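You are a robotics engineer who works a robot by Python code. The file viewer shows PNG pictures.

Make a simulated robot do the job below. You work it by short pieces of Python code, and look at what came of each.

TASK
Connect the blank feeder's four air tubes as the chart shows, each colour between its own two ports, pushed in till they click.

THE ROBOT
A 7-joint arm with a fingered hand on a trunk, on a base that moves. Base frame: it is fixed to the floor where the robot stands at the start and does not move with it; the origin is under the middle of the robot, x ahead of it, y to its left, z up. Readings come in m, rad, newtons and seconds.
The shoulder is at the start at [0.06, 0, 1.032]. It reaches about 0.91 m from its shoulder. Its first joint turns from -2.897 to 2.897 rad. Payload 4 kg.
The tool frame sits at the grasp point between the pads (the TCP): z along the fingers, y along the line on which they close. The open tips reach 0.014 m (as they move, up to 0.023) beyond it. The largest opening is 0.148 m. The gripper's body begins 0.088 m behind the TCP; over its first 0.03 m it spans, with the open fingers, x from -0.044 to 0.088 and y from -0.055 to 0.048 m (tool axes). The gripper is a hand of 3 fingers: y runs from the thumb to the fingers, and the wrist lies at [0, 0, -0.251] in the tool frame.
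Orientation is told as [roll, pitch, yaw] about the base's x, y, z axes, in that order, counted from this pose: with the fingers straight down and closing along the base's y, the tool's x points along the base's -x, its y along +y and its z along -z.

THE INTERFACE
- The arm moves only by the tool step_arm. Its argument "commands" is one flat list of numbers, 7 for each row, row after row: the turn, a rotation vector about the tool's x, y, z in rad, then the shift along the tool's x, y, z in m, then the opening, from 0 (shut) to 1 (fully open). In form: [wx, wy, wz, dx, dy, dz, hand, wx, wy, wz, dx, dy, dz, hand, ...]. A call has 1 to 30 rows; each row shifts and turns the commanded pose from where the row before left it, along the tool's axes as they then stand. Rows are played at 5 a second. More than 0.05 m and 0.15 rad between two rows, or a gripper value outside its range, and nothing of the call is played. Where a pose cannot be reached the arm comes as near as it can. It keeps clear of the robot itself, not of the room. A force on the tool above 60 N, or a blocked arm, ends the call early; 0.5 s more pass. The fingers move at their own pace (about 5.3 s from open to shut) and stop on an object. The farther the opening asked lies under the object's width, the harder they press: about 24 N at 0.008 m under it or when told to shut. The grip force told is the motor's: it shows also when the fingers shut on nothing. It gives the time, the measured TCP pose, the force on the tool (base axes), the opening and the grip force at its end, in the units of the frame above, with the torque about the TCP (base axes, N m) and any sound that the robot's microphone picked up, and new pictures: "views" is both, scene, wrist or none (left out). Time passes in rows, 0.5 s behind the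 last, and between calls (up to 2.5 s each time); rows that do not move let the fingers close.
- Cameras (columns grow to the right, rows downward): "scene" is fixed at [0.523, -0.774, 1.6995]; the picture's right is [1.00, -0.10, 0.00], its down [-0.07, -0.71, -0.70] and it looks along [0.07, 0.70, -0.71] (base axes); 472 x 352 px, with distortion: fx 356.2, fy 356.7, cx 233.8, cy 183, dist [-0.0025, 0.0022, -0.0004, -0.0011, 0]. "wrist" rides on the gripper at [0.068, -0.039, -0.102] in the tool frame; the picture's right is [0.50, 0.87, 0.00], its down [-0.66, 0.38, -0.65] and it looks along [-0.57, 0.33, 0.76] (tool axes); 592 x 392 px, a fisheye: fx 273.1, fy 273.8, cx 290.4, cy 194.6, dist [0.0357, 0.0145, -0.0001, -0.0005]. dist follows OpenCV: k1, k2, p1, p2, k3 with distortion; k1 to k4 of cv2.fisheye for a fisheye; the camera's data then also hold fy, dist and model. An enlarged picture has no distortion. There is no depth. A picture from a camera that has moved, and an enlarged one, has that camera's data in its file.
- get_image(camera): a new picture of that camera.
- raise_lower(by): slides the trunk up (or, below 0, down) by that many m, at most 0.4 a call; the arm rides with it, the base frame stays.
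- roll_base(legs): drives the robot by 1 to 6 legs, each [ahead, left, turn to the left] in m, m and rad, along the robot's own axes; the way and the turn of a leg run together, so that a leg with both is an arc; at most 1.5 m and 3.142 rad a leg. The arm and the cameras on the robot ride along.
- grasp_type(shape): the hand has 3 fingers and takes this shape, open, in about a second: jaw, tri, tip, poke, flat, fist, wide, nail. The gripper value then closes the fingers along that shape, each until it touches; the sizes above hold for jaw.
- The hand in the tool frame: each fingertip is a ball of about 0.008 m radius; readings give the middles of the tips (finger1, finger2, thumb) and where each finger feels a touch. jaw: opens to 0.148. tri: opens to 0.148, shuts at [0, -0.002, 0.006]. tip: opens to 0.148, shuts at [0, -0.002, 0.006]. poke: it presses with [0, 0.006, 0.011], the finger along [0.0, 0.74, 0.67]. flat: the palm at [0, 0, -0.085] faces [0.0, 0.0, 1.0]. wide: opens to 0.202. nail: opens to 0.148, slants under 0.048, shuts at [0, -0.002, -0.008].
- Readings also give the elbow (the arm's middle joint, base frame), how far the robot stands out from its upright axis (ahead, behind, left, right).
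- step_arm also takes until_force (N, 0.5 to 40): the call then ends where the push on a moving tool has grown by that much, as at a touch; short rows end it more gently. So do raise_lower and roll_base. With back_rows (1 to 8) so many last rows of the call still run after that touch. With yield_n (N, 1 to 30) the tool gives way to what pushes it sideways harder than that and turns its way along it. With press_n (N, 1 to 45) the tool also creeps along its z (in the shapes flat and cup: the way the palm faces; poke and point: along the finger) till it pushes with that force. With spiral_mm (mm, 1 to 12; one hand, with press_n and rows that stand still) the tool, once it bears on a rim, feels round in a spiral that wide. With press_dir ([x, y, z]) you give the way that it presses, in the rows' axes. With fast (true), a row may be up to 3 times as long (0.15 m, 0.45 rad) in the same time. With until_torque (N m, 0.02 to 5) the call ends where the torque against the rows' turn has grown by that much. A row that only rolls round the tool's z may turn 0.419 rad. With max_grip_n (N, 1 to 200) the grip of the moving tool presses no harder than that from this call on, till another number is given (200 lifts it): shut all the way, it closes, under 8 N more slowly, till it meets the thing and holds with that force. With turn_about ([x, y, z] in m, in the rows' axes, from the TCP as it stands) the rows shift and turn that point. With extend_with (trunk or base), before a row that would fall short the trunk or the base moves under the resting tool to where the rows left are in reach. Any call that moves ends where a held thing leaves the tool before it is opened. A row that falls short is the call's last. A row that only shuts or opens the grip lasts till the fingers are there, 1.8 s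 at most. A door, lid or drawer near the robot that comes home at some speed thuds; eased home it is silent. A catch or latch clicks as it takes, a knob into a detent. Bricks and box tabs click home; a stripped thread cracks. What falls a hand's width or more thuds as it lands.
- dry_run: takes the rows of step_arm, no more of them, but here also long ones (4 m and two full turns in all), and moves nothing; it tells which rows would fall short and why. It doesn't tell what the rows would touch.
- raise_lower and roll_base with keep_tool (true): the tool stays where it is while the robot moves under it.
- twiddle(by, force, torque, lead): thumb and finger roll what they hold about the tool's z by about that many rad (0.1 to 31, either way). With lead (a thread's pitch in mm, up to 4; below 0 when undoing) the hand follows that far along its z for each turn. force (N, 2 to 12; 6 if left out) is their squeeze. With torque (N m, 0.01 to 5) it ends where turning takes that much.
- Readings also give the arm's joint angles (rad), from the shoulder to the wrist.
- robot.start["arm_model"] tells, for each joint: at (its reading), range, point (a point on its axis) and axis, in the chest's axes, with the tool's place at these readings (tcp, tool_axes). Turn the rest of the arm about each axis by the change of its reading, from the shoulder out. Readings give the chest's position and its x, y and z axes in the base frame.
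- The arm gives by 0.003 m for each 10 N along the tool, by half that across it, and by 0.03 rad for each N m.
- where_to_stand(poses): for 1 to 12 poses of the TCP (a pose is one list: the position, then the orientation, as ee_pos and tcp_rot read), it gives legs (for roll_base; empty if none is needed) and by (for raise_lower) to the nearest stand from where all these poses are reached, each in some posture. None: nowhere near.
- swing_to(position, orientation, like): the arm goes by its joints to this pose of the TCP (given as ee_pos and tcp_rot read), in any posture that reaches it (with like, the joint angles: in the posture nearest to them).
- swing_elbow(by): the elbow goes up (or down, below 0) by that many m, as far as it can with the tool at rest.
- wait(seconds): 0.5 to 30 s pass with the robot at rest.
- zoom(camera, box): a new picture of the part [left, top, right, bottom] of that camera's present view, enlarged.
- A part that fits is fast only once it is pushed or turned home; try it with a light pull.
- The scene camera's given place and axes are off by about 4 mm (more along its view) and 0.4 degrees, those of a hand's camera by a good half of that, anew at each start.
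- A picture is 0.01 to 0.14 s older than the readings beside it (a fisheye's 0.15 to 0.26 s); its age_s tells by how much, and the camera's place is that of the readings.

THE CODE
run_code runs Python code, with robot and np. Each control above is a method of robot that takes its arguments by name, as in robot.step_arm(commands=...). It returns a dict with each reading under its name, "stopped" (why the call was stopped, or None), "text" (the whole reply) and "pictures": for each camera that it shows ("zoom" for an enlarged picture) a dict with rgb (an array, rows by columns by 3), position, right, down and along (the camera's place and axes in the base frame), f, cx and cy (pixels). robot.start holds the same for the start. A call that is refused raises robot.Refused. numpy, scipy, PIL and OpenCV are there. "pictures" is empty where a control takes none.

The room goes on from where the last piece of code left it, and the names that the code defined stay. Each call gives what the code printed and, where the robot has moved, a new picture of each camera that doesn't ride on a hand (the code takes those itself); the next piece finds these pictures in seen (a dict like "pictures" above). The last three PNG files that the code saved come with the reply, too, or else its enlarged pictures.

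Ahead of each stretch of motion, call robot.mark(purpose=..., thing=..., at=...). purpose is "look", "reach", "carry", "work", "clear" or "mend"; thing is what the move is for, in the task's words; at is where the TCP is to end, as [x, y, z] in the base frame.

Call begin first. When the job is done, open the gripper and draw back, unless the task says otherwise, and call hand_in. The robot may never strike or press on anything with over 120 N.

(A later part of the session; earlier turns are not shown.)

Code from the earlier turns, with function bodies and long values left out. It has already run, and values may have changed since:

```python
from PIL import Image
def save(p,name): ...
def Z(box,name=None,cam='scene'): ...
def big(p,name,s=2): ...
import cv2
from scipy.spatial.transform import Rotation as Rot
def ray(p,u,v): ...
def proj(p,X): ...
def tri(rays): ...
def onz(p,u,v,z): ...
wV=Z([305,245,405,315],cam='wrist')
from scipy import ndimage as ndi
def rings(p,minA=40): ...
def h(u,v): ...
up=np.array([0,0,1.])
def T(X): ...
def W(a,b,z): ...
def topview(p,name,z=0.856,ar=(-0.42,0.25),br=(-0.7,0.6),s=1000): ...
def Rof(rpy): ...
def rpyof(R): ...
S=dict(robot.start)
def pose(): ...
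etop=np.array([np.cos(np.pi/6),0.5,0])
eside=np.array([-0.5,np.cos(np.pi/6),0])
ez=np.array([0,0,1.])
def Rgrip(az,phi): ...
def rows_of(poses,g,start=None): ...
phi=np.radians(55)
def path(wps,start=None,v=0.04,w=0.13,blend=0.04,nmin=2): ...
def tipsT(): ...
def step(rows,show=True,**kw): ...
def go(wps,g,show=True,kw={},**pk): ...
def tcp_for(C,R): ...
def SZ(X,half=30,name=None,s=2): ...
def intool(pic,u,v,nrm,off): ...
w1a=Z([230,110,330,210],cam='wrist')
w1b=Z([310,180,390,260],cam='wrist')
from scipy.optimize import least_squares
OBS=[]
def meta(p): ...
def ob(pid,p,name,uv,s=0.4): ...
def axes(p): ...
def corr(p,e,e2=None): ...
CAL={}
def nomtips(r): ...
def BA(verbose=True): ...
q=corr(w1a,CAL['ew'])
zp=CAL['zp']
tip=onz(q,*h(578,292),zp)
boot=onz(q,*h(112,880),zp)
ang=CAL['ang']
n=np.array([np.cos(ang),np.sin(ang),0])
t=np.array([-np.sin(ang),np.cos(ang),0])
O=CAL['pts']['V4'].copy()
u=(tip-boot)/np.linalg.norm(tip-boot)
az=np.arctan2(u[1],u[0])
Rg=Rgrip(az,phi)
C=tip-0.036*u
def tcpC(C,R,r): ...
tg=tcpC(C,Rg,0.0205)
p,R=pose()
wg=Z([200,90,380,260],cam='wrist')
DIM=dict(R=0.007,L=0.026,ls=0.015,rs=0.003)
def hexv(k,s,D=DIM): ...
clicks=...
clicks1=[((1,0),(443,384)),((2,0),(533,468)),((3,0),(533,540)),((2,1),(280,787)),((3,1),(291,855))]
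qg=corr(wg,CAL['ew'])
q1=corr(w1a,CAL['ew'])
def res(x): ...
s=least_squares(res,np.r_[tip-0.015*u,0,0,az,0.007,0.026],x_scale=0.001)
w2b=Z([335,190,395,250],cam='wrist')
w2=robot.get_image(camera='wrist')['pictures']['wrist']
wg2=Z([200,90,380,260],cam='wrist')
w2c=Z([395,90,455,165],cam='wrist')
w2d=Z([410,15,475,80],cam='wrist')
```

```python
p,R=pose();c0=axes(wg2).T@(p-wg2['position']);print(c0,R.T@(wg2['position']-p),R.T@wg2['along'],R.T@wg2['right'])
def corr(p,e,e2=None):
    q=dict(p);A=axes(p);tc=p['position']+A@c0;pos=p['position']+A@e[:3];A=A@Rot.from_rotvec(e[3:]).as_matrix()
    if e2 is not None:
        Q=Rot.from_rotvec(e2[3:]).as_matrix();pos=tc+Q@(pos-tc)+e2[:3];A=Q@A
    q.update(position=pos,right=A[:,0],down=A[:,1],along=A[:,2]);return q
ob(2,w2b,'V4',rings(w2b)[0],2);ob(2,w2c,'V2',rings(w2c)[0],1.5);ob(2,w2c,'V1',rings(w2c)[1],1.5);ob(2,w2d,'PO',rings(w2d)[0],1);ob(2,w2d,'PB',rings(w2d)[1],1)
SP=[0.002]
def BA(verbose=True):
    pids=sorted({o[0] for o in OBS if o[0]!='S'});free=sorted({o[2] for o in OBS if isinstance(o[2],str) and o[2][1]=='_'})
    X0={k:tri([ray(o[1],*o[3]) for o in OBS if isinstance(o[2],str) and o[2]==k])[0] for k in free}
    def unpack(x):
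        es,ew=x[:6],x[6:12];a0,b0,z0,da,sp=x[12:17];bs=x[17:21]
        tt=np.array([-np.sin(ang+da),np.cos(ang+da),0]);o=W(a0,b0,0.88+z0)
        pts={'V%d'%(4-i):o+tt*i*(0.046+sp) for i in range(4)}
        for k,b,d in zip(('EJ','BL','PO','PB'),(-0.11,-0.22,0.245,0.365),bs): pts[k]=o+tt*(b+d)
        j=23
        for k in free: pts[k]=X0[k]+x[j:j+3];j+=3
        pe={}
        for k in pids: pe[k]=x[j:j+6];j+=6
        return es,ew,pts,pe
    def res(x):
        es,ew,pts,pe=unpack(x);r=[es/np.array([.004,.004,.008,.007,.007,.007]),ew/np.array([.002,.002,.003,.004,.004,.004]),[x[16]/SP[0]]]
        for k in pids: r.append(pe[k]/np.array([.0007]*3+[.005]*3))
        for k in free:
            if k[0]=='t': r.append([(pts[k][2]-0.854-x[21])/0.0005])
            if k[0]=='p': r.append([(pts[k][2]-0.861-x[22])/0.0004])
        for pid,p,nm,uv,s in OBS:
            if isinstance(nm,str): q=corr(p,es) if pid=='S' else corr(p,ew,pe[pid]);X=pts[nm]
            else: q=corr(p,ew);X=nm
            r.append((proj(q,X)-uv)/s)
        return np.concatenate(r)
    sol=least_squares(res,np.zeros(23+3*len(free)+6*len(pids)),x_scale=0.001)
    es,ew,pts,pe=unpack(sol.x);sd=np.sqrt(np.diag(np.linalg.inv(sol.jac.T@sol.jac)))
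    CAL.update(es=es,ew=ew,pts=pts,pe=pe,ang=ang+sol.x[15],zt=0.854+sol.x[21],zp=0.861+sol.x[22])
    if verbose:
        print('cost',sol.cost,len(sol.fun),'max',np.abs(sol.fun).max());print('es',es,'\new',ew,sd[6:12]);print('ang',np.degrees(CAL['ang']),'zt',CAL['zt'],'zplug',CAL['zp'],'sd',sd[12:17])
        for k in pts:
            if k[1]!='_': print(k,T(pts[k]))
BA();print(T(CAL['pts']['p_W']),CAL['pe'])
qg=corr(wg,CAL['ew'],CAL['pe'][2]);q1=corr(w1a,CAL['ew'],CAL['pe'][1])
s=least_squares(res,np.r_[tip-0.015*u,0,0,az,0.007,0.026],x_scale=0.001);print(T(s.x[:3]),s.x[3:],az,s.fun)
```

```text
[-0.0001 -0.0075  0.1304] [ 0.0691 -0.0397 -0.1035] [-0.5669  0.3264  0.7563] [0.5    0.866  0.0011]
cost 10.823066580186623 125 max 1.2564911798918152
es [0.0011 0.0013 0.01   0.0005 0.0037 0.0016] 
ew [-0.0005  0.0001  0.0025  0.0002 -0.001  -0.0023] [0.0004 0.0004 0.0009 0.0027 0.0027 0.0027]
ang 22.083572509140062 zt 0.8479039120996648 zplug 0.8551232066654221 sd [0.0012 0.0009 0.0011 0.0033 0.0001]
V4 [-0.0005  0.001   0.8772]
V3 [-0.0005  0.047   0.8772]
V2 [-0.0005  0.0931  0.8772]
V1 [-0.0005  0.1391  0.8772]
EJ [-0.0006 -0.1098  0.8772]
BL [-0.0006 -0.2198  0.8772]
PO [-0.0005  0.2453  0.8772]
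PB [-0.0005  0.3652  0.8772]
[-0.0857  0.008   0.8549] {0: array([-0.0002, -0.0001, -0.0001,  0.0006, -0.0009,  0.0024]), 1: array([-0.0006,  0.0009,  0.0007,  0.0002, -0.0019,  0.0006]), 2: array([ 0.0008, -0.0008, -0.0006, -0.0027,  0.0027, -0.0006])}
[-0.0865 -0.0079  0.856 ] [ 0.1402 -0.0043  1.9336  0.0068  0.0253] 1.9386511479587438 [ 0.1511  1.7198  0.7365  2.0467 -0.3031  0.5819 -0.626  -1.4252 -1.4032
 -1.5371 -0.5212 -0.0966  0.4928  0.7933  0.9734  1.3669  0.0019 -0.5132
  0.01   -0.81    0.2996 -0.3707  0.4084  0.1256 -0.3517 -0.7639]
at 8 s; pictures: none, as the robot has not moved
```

```python
p,R=pose()
r=step(rows_of([(p-0.002*up-0.0005*u,R)]*4,0.025/0.148))
p,R=pose();print([T(p+R@x) for x in tipsT()])
wg3=Z([200,90,380,260],cam='wrist');big(wg3,'a.png')
```

```text
t: 8.8
ee_pos: [0.6321, 0.1263, 0.8709]
tcp_rot: [0.618, 0.794, -0.42]
wrist_force: [-0.4, 0.0, 3.9]
mean force: [-0.88, -0.07, 3.59]
moment: [-0.02, 0.07, 0.01]
grip_width: 0.0236
finger_force: 0.1
shape: jaw
fingertips: [[0.0181, 0.0106, 0.0062], [-0.0168, 0.0101, 0.0056], [0.0001, -0.0188, 0.0062]]
touch: [-, [-0.0249, 0.0094, 0.0104], [-0.0052, -0.021, 0.0154]]
joint angles: [0.03, 1.295, -0.234, 0.637, 1.038, 1.78, -1.122]
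joints allow a turn about the tool's z of: [4.189, -1.92]
[array([-0.0849, -0.0112,  0.8846]), array([-0.0684, -0.0294,  0.8598]), array([-0.1018, -0.0281,  0.8598])]
at 9 s; pictures: scene, a.png
```

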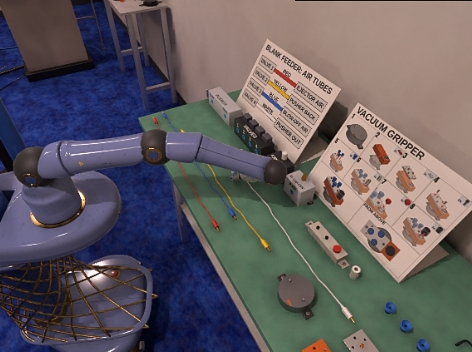

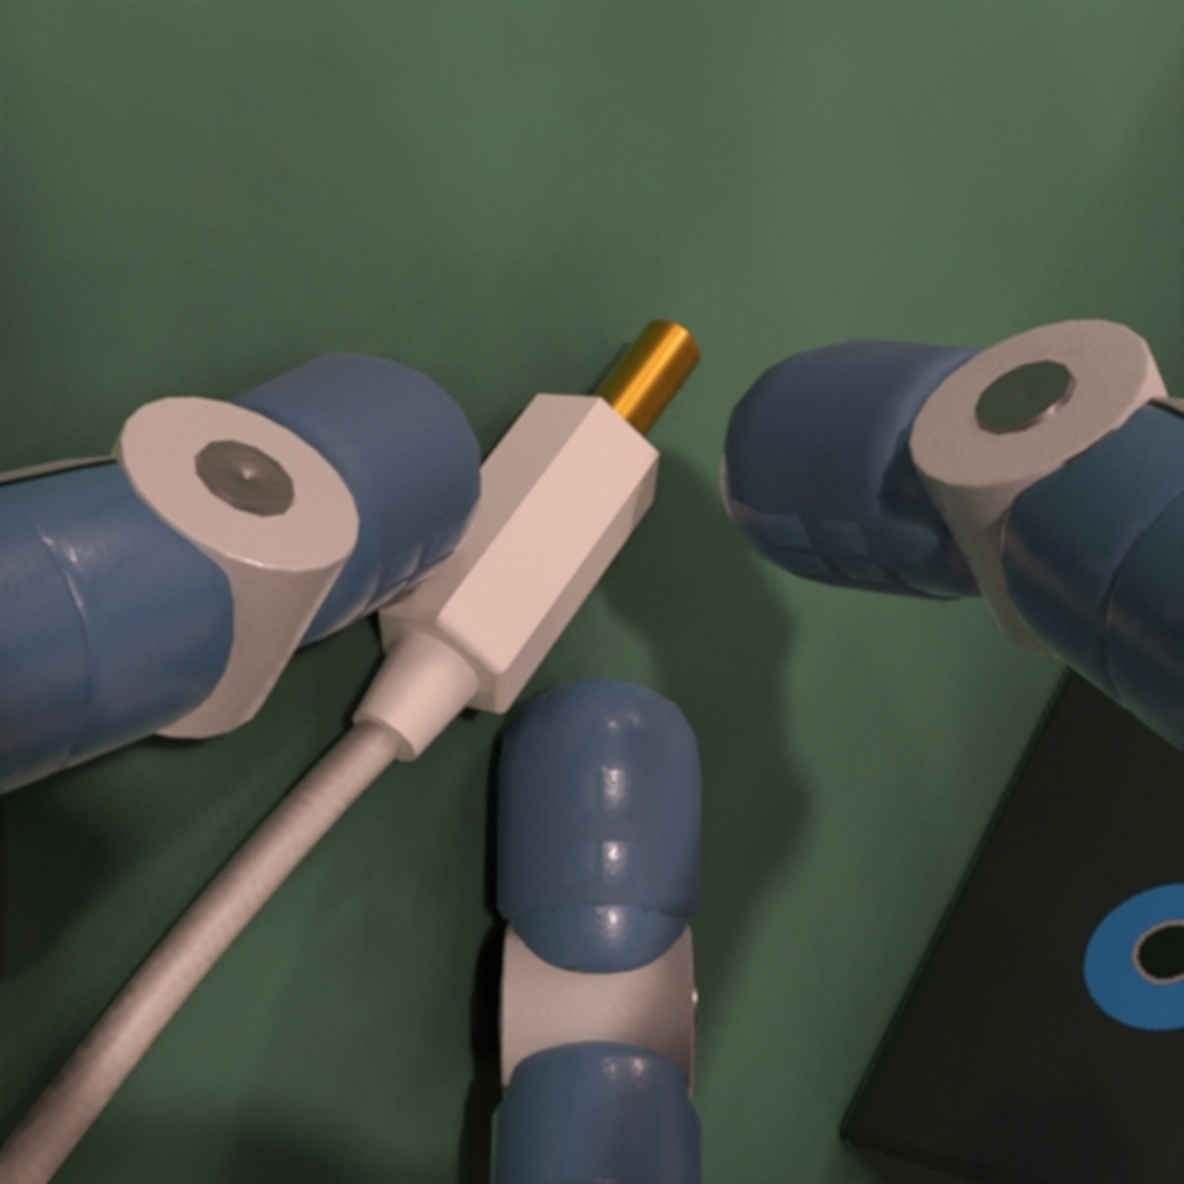

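```python
p,R=pose()
robot.mark(purpose='reach',thing='white tube, left end',at=p.tolist())
r=step(rows_of([(p,R)]*4,0.010/0.148))
p,R=pose();print([T(p+R@x) for x in tipsT()])
wg3=Z([200,90,380,260],cam='wrist');big(wg3,'a.png')
```

```text
t: 10.5
ee_pos: [0.6328, 0.1275, 0.8687]
tcp_rot: [0.618, 0.794, -0.42]
wrist_force: [-0.5, 0.1, 0.2]
mean force: [-0.1, -0.11, 0.59]
moment: [0.02, -0.02, 0.02]
grip_width: 0.0136
finger_force: 9.2
shape: jaw
fingertips: [[0.0041, 0.0014, 0.0017], [-0.0111, 0.0079, 0.005], [-0.0002, -0.0142, 0.0052]]
touch: [[0.001, 0.0006, 0.008], [-0.0094, 0.0026, 0.0063], [-0.0037, -0.0089, 0.0061]]
joint angles: [0.03, 1.297, -0.234, 0.639, 1.038, 1.778, -1.124]
joints allow a turn about the tool's z of: [4.189, -1.92]
[array([-0.0851, -0.0235,  0.8712]), array([-0.072 , -0.0268,  0.8611]), array([-0.0966, -0.027 ,  0.8598])]
at 11 s; pictures: scene, a.png
```

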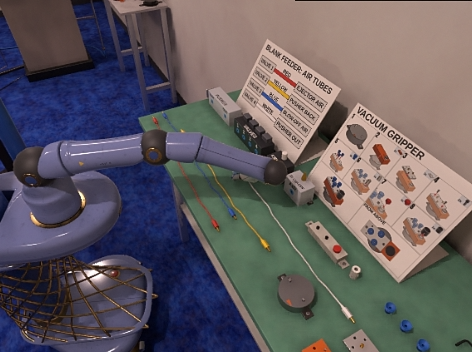

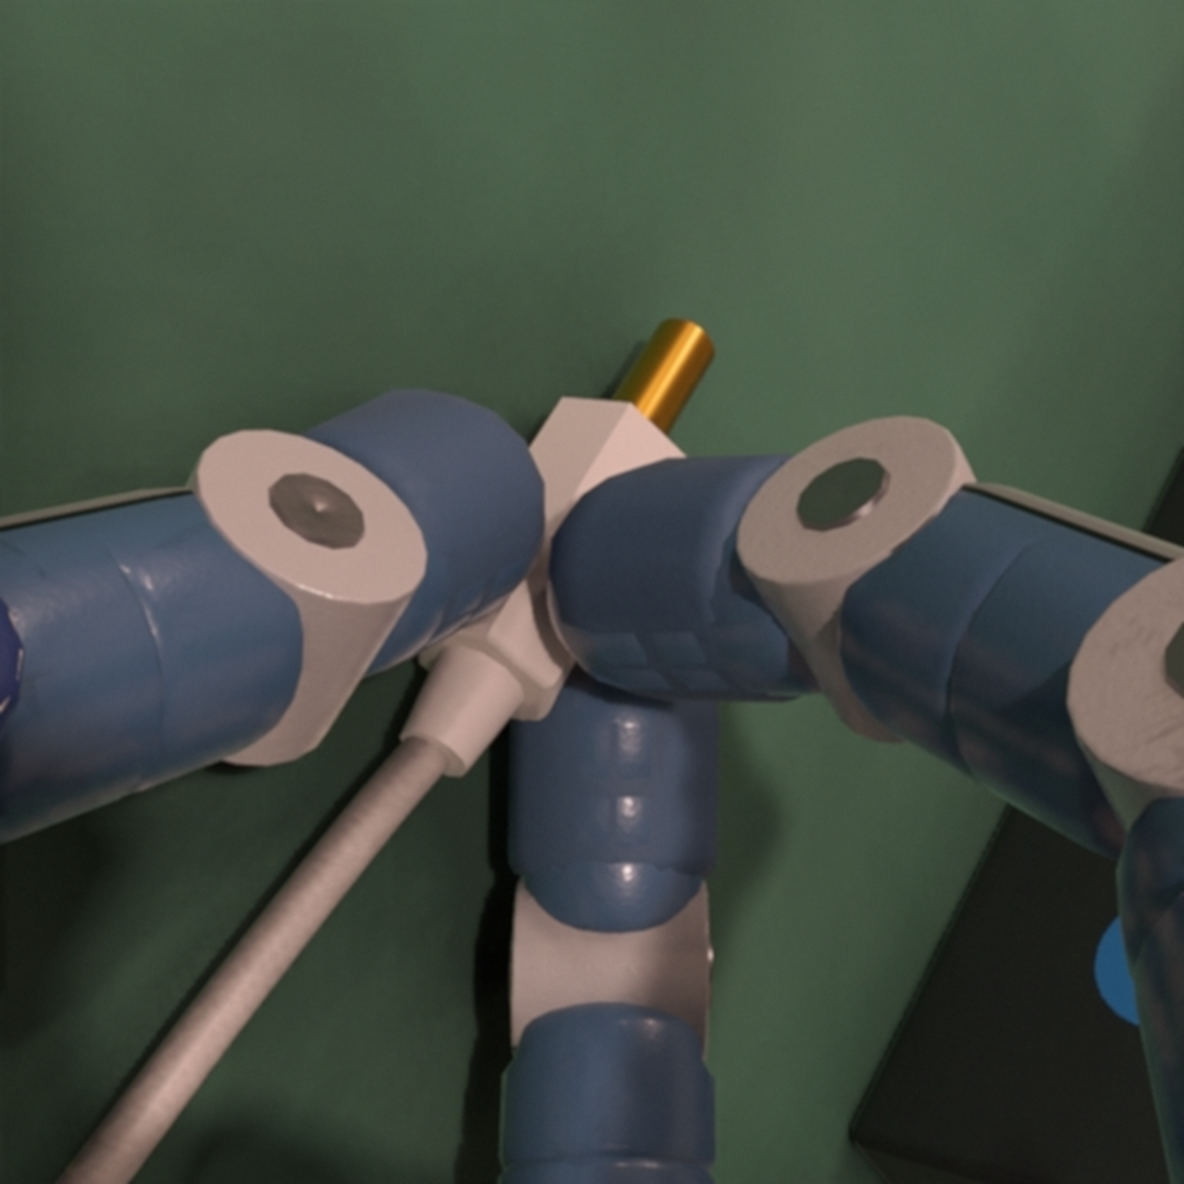

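```python
p,R=pose()
PO=CAL['pts']['PO']
robot.mark(purpose='carry',thing='white tube, left end',at=(PO-0.04*n+0.01*up).tolist())
G=0.010/0.148
r=step(rows_of([(p+0.004*up,R),(p+0.012*up+0.001*u,R),(p+0.022*up+0.006*u,R),(p+0.03*up+0.015*u,R)],G))
p,R=pose();print([T(p+R@x) for x in tipsT()])
wg4=Z([200,90,380,260],cam='wrist');big(wg4,'a.png')
```

```text
t: 12.0
ee_pos: [0.6264, 0.1391, 0.8995]
tcp_rot: [0.618, 0.794, -0.42]
wrist_force: [0.9, -0.5, -0.4]
moment: [0.01, -0.02, 0.02]
grip_width: 0.0129
finger_force: 9.7
shape: jaw
fingertips: [[0.0045, 0.0023, 0.0009], [-0.0121, 0.0067, 0.005], [-0.0002, -0.0142, 0.0052]]
touch: [[0.0, 0.0004, 0.0079], [-0.0098, 0.0018, 0.0057], [-0.0026, -0.009, 0.0059]]
joint angles: [0.002, 1.206, -0.227, 0.726, 1.031, 1.77, -1.114]
joints allow a turn about the tool's z of: [4.189, -1.92]
[array([-0.0861, -0.0106,  0.9031]), array([-0.0741, -0.0144,  0.8907]), array([-0.0982, -0.0138,  0.8906])]
at 12 s; pictures: scene, a.png
```

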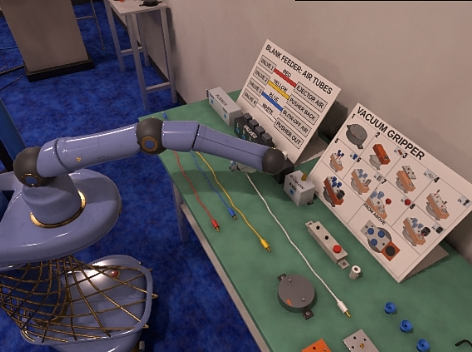

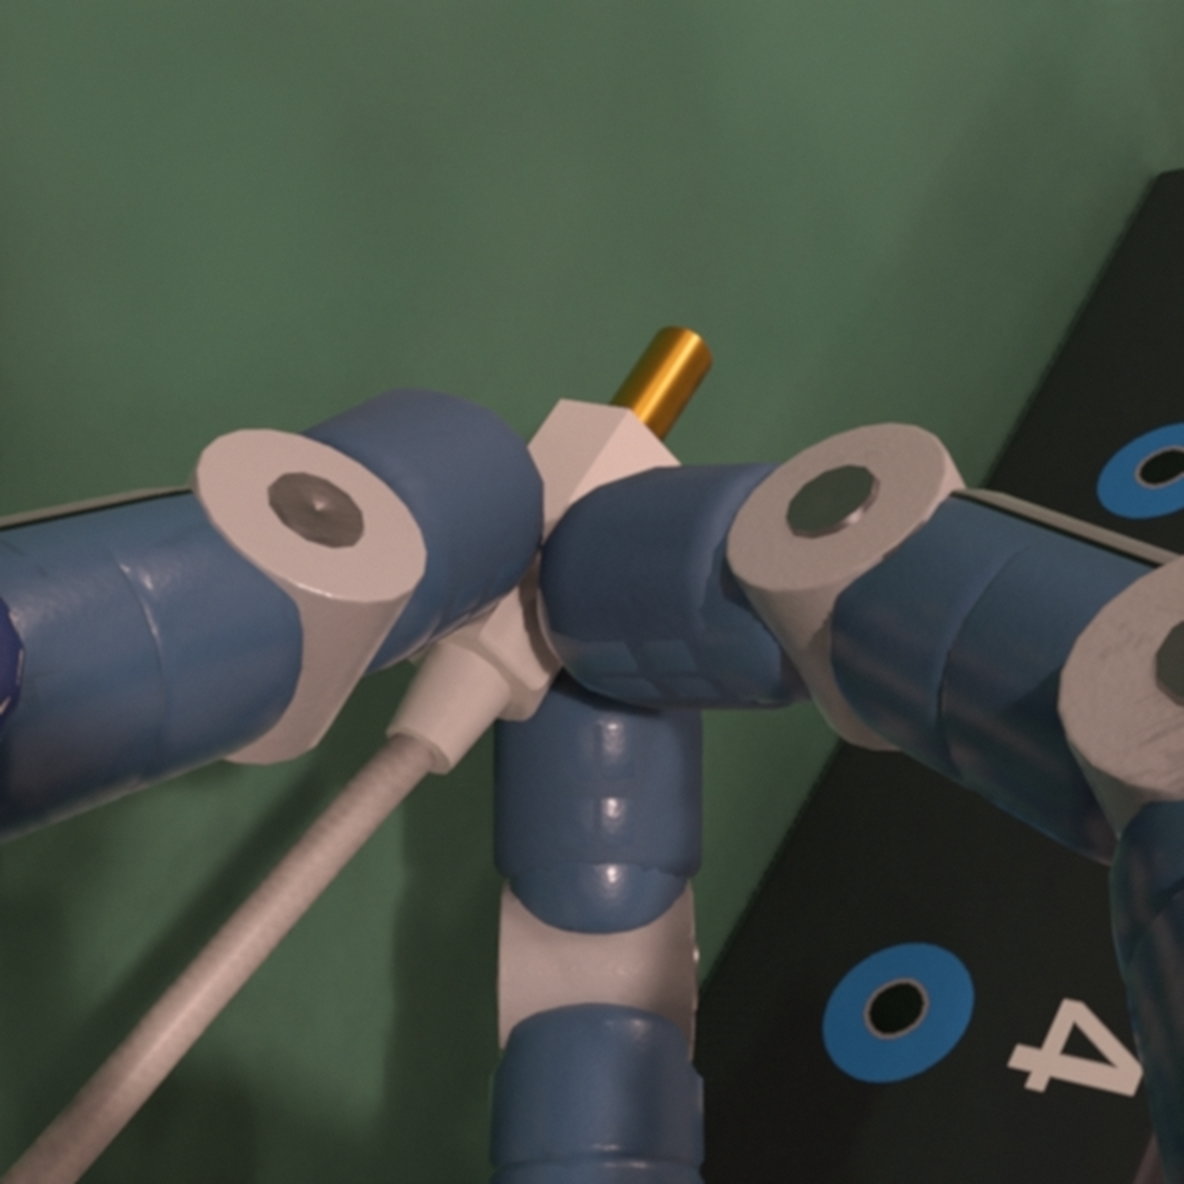

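```python
utool=np.cos(phi)*etop+np.sin(phi)*ez;wtool=np.sin(phi)*etop-np.cos(phi)*ez;ltool=-eside
Gt=np.stack([utool,ltool,wtool],1)
q4=corr(wg4,CAL['ew'])
for nm,uv in (('tip',(688,349)),('boot',(417,750))):
    print(nm,Gt.T@intool(q4,*h(*uv),ltool,0.0))
tipt=intool(q4,*h(688,349),ltool,0.0)
Ri=Rgrip(ang,phi);PO=CAL['pts']['PO']+0.001*up
pre=PO-0.016*n-Ri@tipt
p,R=pose()
mid=W(-0.095,0.15,0.905)
robot.mark(purpose='carry',thing='white tube, left end',at=pre.tolist())
go([(mid,Rgrip(ang+0.75,phi)),(pre,Ri)],G,v=0.03,w=0.11)
def look(port,half=22):
    w=Z([220,60,400,230],cam='wrist');big(w,'a.png')
    s=SZ(port-0.02*n,half,'b.png',3)
    return w,s
wi,si=look(PO)
```

```text
tip [ 0.0315 -0.     -0.0114]
boot [-0.0154 -0.     -0.0089]
t: 15.9
ee_pos: [0.5632, 0.3956, 0.8912]
tcp_rot: [0.622, 0.788, -1.963]
wrist_force: [-0.3, 0.0, 0.4]
moment: [0.0, -0.01, -0.03]
grip_width: 0.0142
finger_force: 9.8
shape: jaw
fingertips: [[0.0045, 0.0023, 0.0009], [-0.0121, 0.0067, 0.005], [-0.0002, -0.0142, 0.0052]]
touch: [-, [-0.01, 0.0021, 0.0065], [-0.0039, -0.0086, 0.0072]]
joint angles: [-1.45, 0.867, -0.874, 1.89, 2.852, 0.264, -1.089]
joints allow a turn about the tool's z of: [4.014, -3.491]
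rows 17 err mm(a,b,z) [0.   1.89 1.53] rot [-0.0011 -0.001   0.0029] stopped None
at 16 s; pictures: scene, a.png, b.png
```

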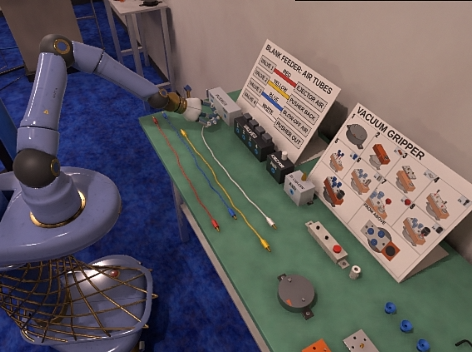

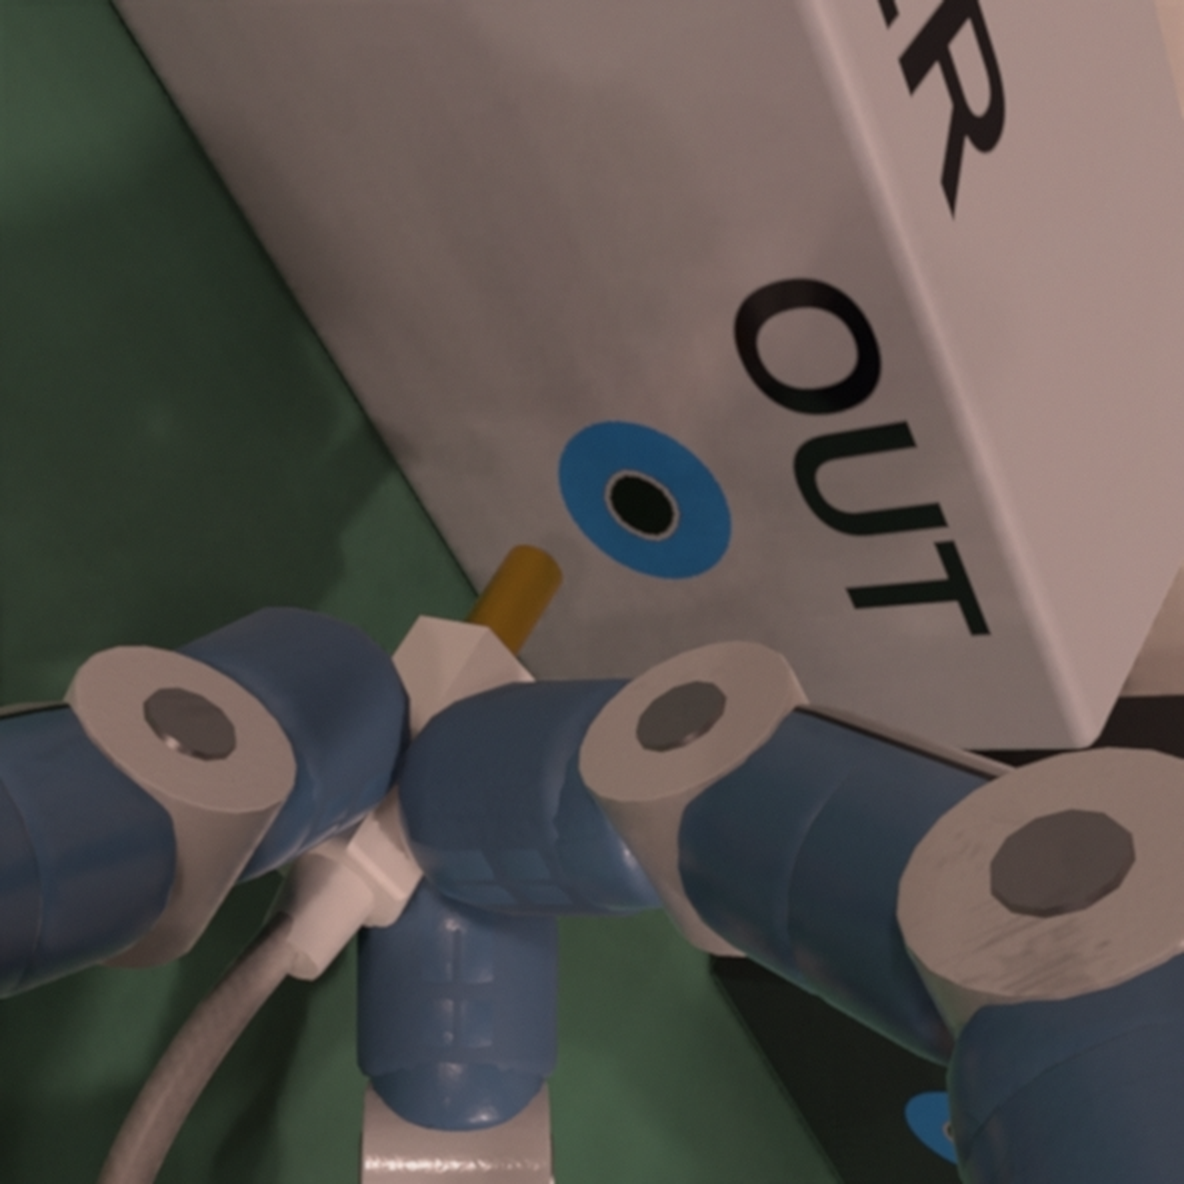

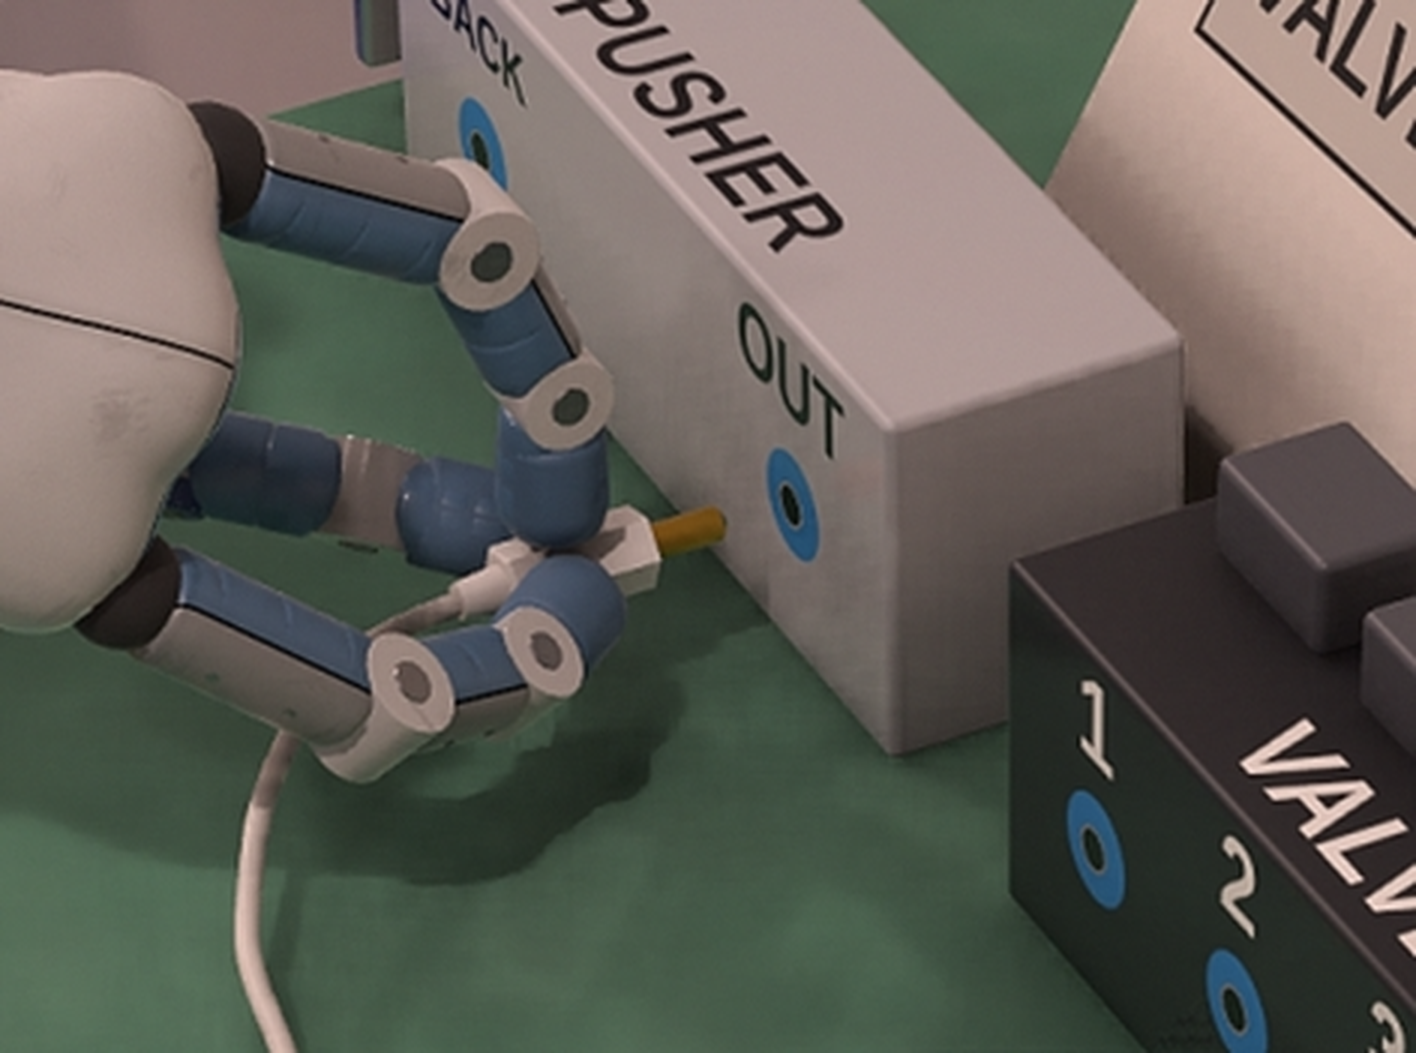

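```python
def anchor(p,e,port,uv=None):
    q=corr(p,e);pr=proj(q,port)
    if uv is None:
        c=[x for x in rings(p) if x[3]>0.08*x[2]];c=min(c,key=lambda x:np.hypot(x[0]-pr[0],x[1]-pr[1]))
        circ=np.array([proj(q,port+0.01*(np.cos(a)*t+np.sin(a)*up)) for a in np.linspace(0,2*np.pi,120,endpoint=False)],'f4')
        M=cv2.moments(circ);uv=np.array(c[:2])-(np.array([M['m10'],M['m01']])/M['m00']-pr)
    d1=ray(q,*uv)[1];d2=port-q['position'];D=np.linalg.norm(d2);d2=d2/D
    q['position']=port-d1*D
    return q,np.linalg.norm(d1-d2)*D*1000
RS,LS,LH,LB,RB0,RB1=0.00285,0.015,0.026,0.008,0.0042,0.003
def udir(yaw,pit): return np.array([np.cos(pit)*np.cos(yaw),np.cos(pit)*np.sin(yaw),np.sin(pit)])
def sil(q,tip,u,rs=None):
    rs=rs or RS;out=[]
    v=q['position']-tip;vp=v-(v@u)*u;vp/=np.linalg.norm(vp);e=np.cross(u,vp)
    for sg in (-1,1):
        for s_ in np.linspace(0.002,0.0105,9): out.append((tip-s_*u+sg*rs*e,u,0))
        for f in np.linspace(0.35,0.85,5):
            out.append((tip-(LS+LH+f*LB)*u+sg*(RB0+(RB1-RB0)*f)*e,u+sg*e*(RB0-RB1)/LB,1))
    sg=1 if v@u<0 else -1
    for a in np.linspace(-0.6,0.6,5): out.append((tip+(rs-0.0005)*(sg*np.cos(a)*vp+np.sin(a)*e),-sg*np.sin(a)*vp+np.cos(a)*e,2))
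    return out
def edgefit(qs,tip,u,rng=(0.0012,0.0007,0.0005),prior=None):
    x=np.r_[tip,np.arctan2(u[1],u[0]),np.arcsin(u[2])]
    ims=[ndi.gaussian_filter(q['rgb'].astype(float),(0.7,0.7,0)) for q in qs]
    for rg in rng:
        E=[]
        for q,im in zip(qs,ims):
            sc_=q['f']/((x[:3]-q['position'])@q['along']);m=max(2,rg*sc_);ee=[]
            for X,d,k in sil(q,x[:3],udir(*x[3:])):
                a=proj(q,X);b=proj(q,X+1e-4*d)-a;b/=np.linalg.norm(b);nn=np.array([-b[1],b[0]])
                ts=np.arange(-m,m+.01,0.1);P=a+ts[:,None]*nn
                pr=np.stack([ndi.map_coordinates(im[...,c],[P[:,1],P[:,0]],order=3,prefilter=False,mode='nearest') for c in range(3)],1)
                g=np.linalg.norm(np.gradient(pr,axis=0),axis=1)*10;j=np.argmax(g)
                ee.append((P[j],nn,min(1,g[j]/6)*(0<j<len(ts)-1)/sc_/0.0001))
            E.append(ee)
        def rr(x):
            r=[((proj(q,X)-P)@nn)*w_ for q,ee in zip(qs,E) for (X,d,k),(P,nn,w_) in zip(sil(q,x[:3],udir(*x[3:])),ee)]
            return np.r_[r,prior(x)] if prior else np.array(r)
        s=least_squares(rr,x,x_scale=[.001]*3+[.02]*2,loss='soft_l1');x=s.x
    return x[:3],udir(*x[3:]),s.fun
def overlay(qs,tip,u,port=None,name='a.png'):
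    ims=[]
    for q in qs:
        pts=[proj(q,tip+0.012*u),proj(q,tip-0.056*u)]+([proj(q,port)] if port is not None else []);pts=np.array(pts)
        c=(pts.max(0)+pts.min(0))/2;hw=(pts.max(0)-pts.min(0)).max()/2*1.25;k=350/hw
        M=np.array([[k,0,350-k*c[0]],[0,k,350-k*c[1]]]);im=cv2.warpAffine(q['rgb'],M,(700,700),flags=cv2.INTER_CUBIC)
        im=np.uint8(255*(im/255.)**0.8)
        f=lambda X: tuple(np.int32(np.round(M@np.r_[proj(q,X),1])).tolist())
        for X,d,kk in sil(q,tip,u): cv2.circle(im,f(X),1,(0,255,0),-1)
        cv2.line(im,f(tip+0.03*u),f(tip-0.056*u),(255,255,255),1)
        for s_ in (0,LS,LS+LH,LS+LH+LB): cv2.circle(im,f(tip-s_*u),2,(255,0,255),-1)
        if port is not None: cv2.circle(im,f(port),2,(255,0,0),-1)
        ims.append(im)
    Image.fromarray(np.hstack(ims)).save(name)
def rel(tip,u,port):
    d=(tip-port)*1000;print('tip-port mm a,b,z',np.round([d@n,d@t,d[2]],2),'yaw,pitch deg',np.round(np.degrees([np.arctan2(u@t,u@n),np.arcsin(u[2])]),2))
wi=Z([235,95,355,215],cam='wrist')
qw,e1=anchor(wi,CAL['ew'],PO);qs_,e2=anchor(si,CAL['es'],PO);print(e1,e2)
wtmp=Z([220,60,400,230],cam='wrist');qt,_=anchor(wtmp,CAL['ew'],PO)
h3=lambda u,v:((u-1)/3,(v-1)/3)
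tp,e=tri([ray(qt,*h(539,566)),ray(qs_,*h3(721,522))]);bt,e_=tri([ray(qt,*h(290,945)),ray(qs_,*h3(456,602))]);print(e,e_,np.linalg.norm(tp-bt))
uu=(tp-bt)/np.linalg.norm(tp-bt);rel(tp,uu,PO)
tp,uu,f=edgefit([qw,qs_],tp,uu);rel(tp,uu,PO);print(np.round(f,1));overlay([qw,qs_],tp,uu,PO)
p,R=pose();print(Gt.T@R.T@(tp-p))
```

```text
3.0411532153856444 1.086149111984581
[0.0009730453964294788, 0.0009730453964291692] [0.00043599438702737433, 0.00043599438702737064] 0.04766311115107167
tip-port mm a,b,z [-12.16   3.42  -2.59] yaw,pitch deg [ 1.   -1.71]
tip-port mm a,b,z [-11.19   4.3   -2.41] yaw,pitch deg [ 2.48 -1.7 ]
[-4.1 -0.2 -0.2  0.   0.1  0.2  0.   0.6 -0.6 -1.  -1.  -0.7 -0.3 -3.4
  3.8  0.1  0.1 -0.2 -0.   0.1 -0.1 -0.1 -0.2  1.3  1.4  1.1  0.7  0.5
  0.7 -1.8 -1.   0.1  0.  -1.6 -1.1 -0.1  1.4  1.9  1.8  1.8  1.8  1.8
 -1.4 -0.4 -0.4  0.1  0.6  0.4 -3.6 -2.6 -2.6 -1.1 -1.6  0.3  0.3  1.8
 -0.   0.   0.   0.   0.  -1.1  0.3  0.8 -0.3 -2.3]
[ 0.0363  0.0023 -0.0154]
at 16 s; pictures: a.png
```

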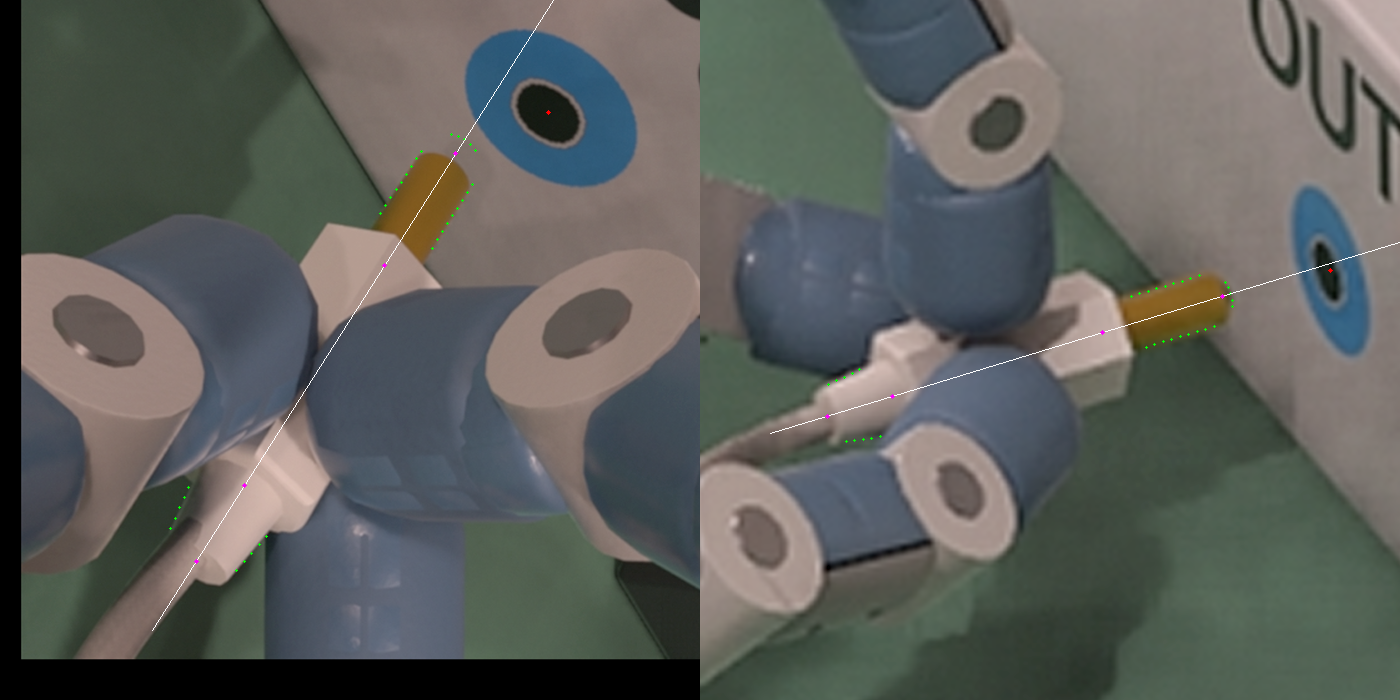

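```python
def ringR(p,e,port,e2=None):
    q=corr(p,e,e2);pr=proj(q,port)
    c=[x for x in rings(p) if x[3]>0.08*x[2]];c=min(c,key=lambda x:np.hypot(x[0]-pr[0],x[1]-pr[1]))
    circ=np.array([proj(q,port+0.01*(np.cos(a)*t+np.sin(a)*up)) for a in np.linspace(0,2*np.pi,120,endpoint=False)],'f4')
    return 10*np.sqrt(c[2]/cv2.contourArea(circ)),10*np.sqrt(c[3]/cv2.contourArea(circ)),np.array(c[:2])-pr
P_=CAL['pts']
print(ringR(w1b,CAL['ew'],P_['V4'],CAL['pe'][1]),ringR(w2b,CAL['ew'],P_['V4'],CAL['pe'][2]),ringR(w2c,CAL['ew'],P_['V2'],CAL['pe'][2]),ringR(wV,CAL['ew'],P_['V2']),ringR(wi,CAL['ew'],PO),sep='\n')
si2=SZ(PO-0.02*n,22);print(np.abs(si2['rgb'].astype(float)-si['rgb']).mean(),ringR(si2,CAL['es'],PO))
wi2=Z([235,95,355,215],cam='wrist');print(meta(wi2));print(meta(wtmp))
big(wi2,'a.png');big(SZ(PO-0.028*n,11),'b.png',3)
```

```text
(np.float64(9.577913779659854), np.float64(4.235827326604312), array([-0.4868, -0.0124]))
(np.float64(9.579182657472641), np.float64(4.244578614709717), array([-0.0772, -0.2979]))
(np.float64(9.601578559318742), np.float64(4.276692717443049), array([ 0.2024, -0.5009]))
(np.float64(9.611251002735697), np.float64(4.36811437665978), array([-3.1908, -0.339 ]))
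(np.float64(9.146891410825729), np.float64(4.217478684072563), array([15.7314, 17.8877]))
0.8126720266550775 (np.float64(9.104408052115962), np.float64(4.343685157471348), array([0.2817, 2.2621]))
{'position': array([0.4808, 0.4338, 0.9808]), 'right': array([ 0.6484, -0.2757,  0.7096]), 'down': array([-0.4488, -0.8913,  0.0638]), 'along': array([ 0.6148, -0.3599, -0.7017]), 'f': 1274.5, 'cx': 272.6, 'cy': 493.1, 'age_s': 0.215}
{'position': array([0.4808, 0.4338, 0.9808]), 'right': array([ 0.6484, -0.2757,  0.7096]), 'down': array([-0.4488, -0.8913,  0.0638]), 'along': array([ 0.6148, -0.3599, -0.7017]), 'f': 800.3, 'cx': 227.0, 'cy': 464.7, 'age_s': 0.215}
at 16 s; pictures: a.png, b.png
```

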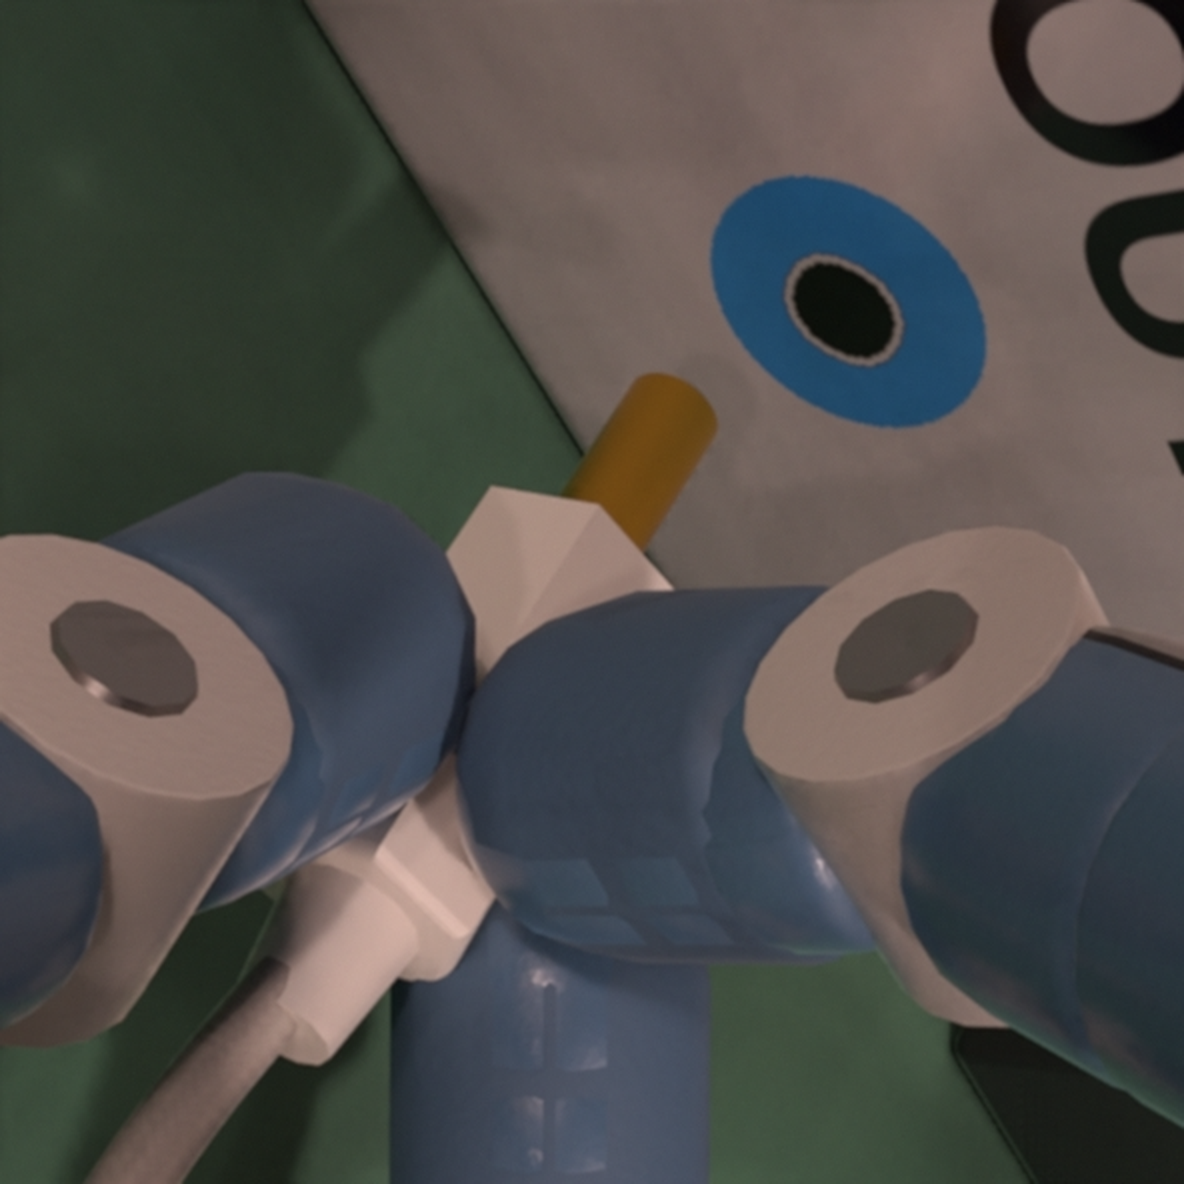

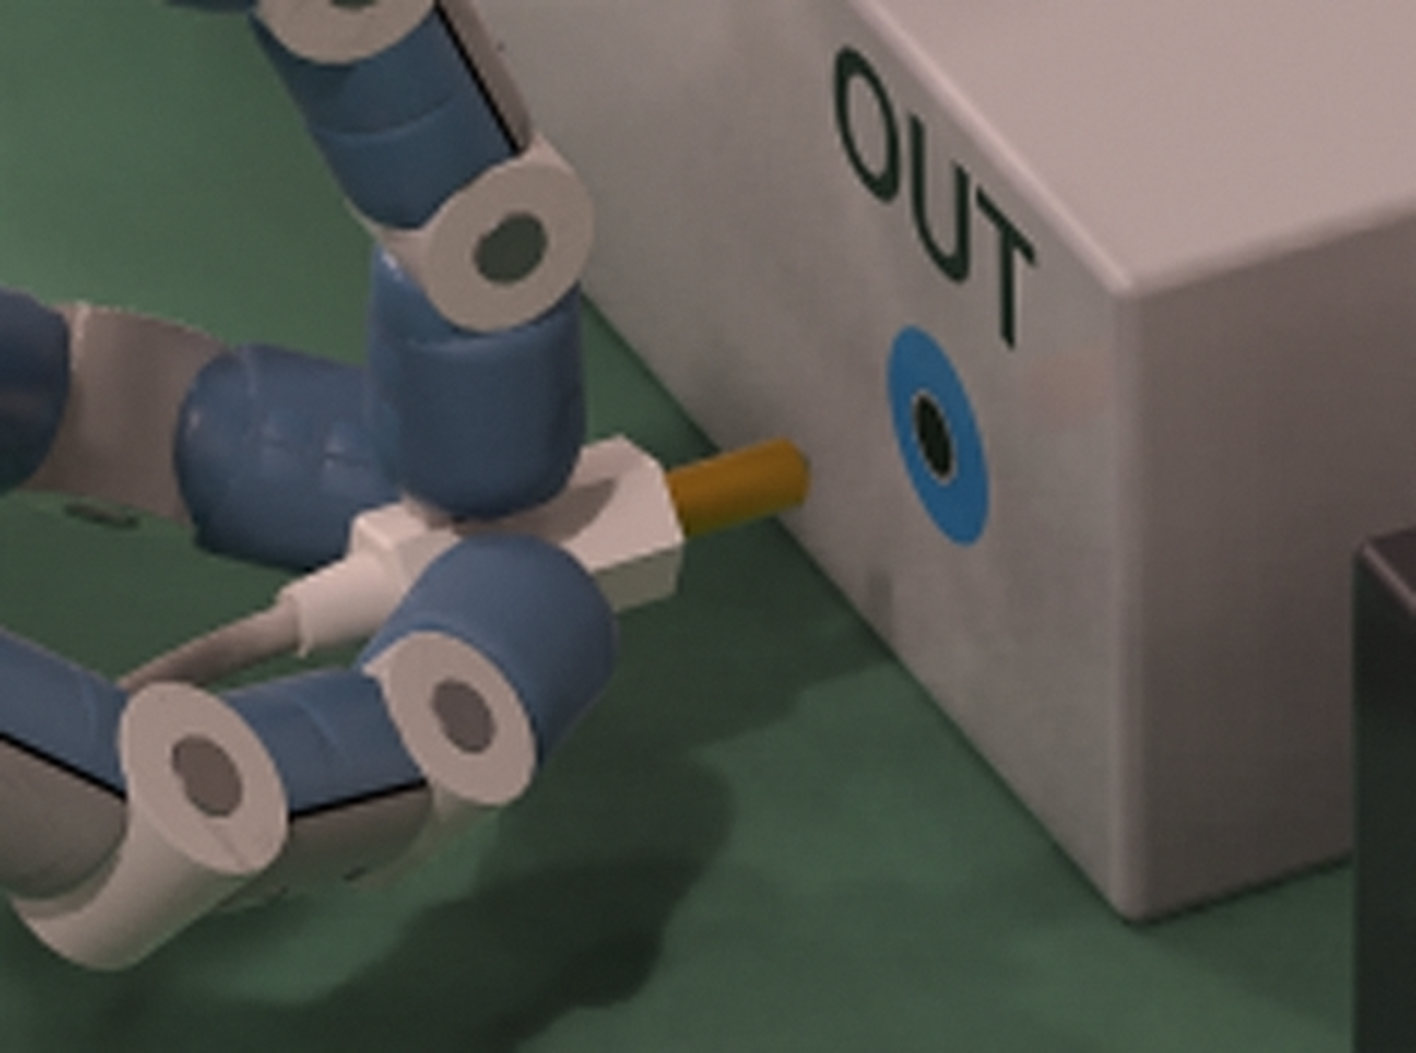

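```python
def wait(s=0.5,show=True):
    r=robot.wait(seconds=s);S.clear();S.update(r)
    if show: print('\n'.join(l for l in r['text'].split('\n') if not l.startswith(('chest','stands','robot x','trunk','elbow','joint'))))
wait()
def brass_tip(q,guess,u):
    im=q['rgb'].astype(float);R_,G_,B_=im[...,0],im[...,1],im[...,2]
    m=(R_>B_*1.9+8)&(G_>0.42*R_)&(G_<0.9*R_);m=ndi.binary_closing(m,iterations=3)
    l,k=ndi.label(m);a=proj(q,guess-0.005*u);d=proj(q,guess)-a;sc_=np.linalg.norm(d)/0.005;d/=np.linalg.norm(d)
    vv,uu_=np.nonzero(m);j=np.argmin((uu_-a[0])**2+(vv-a[1])**2);vv,uu_=np.nonzero(l==l[vv[j],uu_[j]])
    P=np.stack([uu_,vv],1);s_=P@d;nn=np.array([-d[1],d[0]]);smax=s_.max();k=(s_>smax-0.005*sc_)
    v=q['position']-guess;v/=np.linalg.norm(v);back=(RS-0.0005)*abs(v@u)/np.sqrt(1-(v@u)**2)*sc_
    return d*(smax-back)+nn*(P[k]@nn).mean()
def measure(port,guess=None,u0=None):
    p,R=pose();guess=p+R@tipt if guess is None else guess;u0=R@utool if u0 is None else u0
    wi=Z([230,100,355,225],cam='wrist');si=SZ(port-0.022*n,20)
    qw,e1=anchor(wi,CAL['ew'],port);qs_,e2=anchor(si,CAL['es'],port)
    tp,e=tri([ray(q,*brass_tip(q,guess,u0)) for q in (qw,qs_)]);print('anchor',round(e1,2),round(e2,2),'gap',np.round(e[0]*2000,2));rel(tp,u0,port)
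    tp,uu,f=edgefit([qw,qs_],tp,u0);rel(tp,uu,port);print('rms',np.sqrt(np.mean(f**2)),'in grip frame',Gt.T@R.T@(tp-p),Gt.T@R.T@uu);overlay([qw,qs_],tp,uu,port)
    return tp,uu,(wi,si,qw,qs_)
tp,uu,M_=measure(PO)
```

```text
t: 16.4
ee_pos: [0.5634, 0.3956, 0.891]
tcp_rot: [0.623, 0.787, -1.962]
wrist_force: [0.0, 0.0, -0.4]
mean force: [0.34, 0.17, -0.21]
moment: [0.02, -0.03, -0.01]
grip_width: 0.012
finger_force: 4.5
shape: jaw
fingertips: [[0.0044, 0.0029, 0.0023], [-0.0122, 0.0079, 0.0065], [0.0004, -0.0128, 0.0052]]
touch: [-, [-0.0103, 0.0026, 0.0068], [-0.0031, -0.0093, 0.0056]]
anchor 3.86 0.92 gap 0.04
tip-port mm a,b,z [-10.71   3.56  -2.82] yaw,pitch deg [0.18 0.02]
tip-port mm a,b,z [-10.5    3.46  -2.73] yaw,pitch deg [ 0.23 -0.14]
rms 1.5500472938940872 in grip frame [ 0.0368  0.0016 -0.0155] [ 1.      0.0009 -0.0028]
at 16 s; pictures: scene, a.png
```

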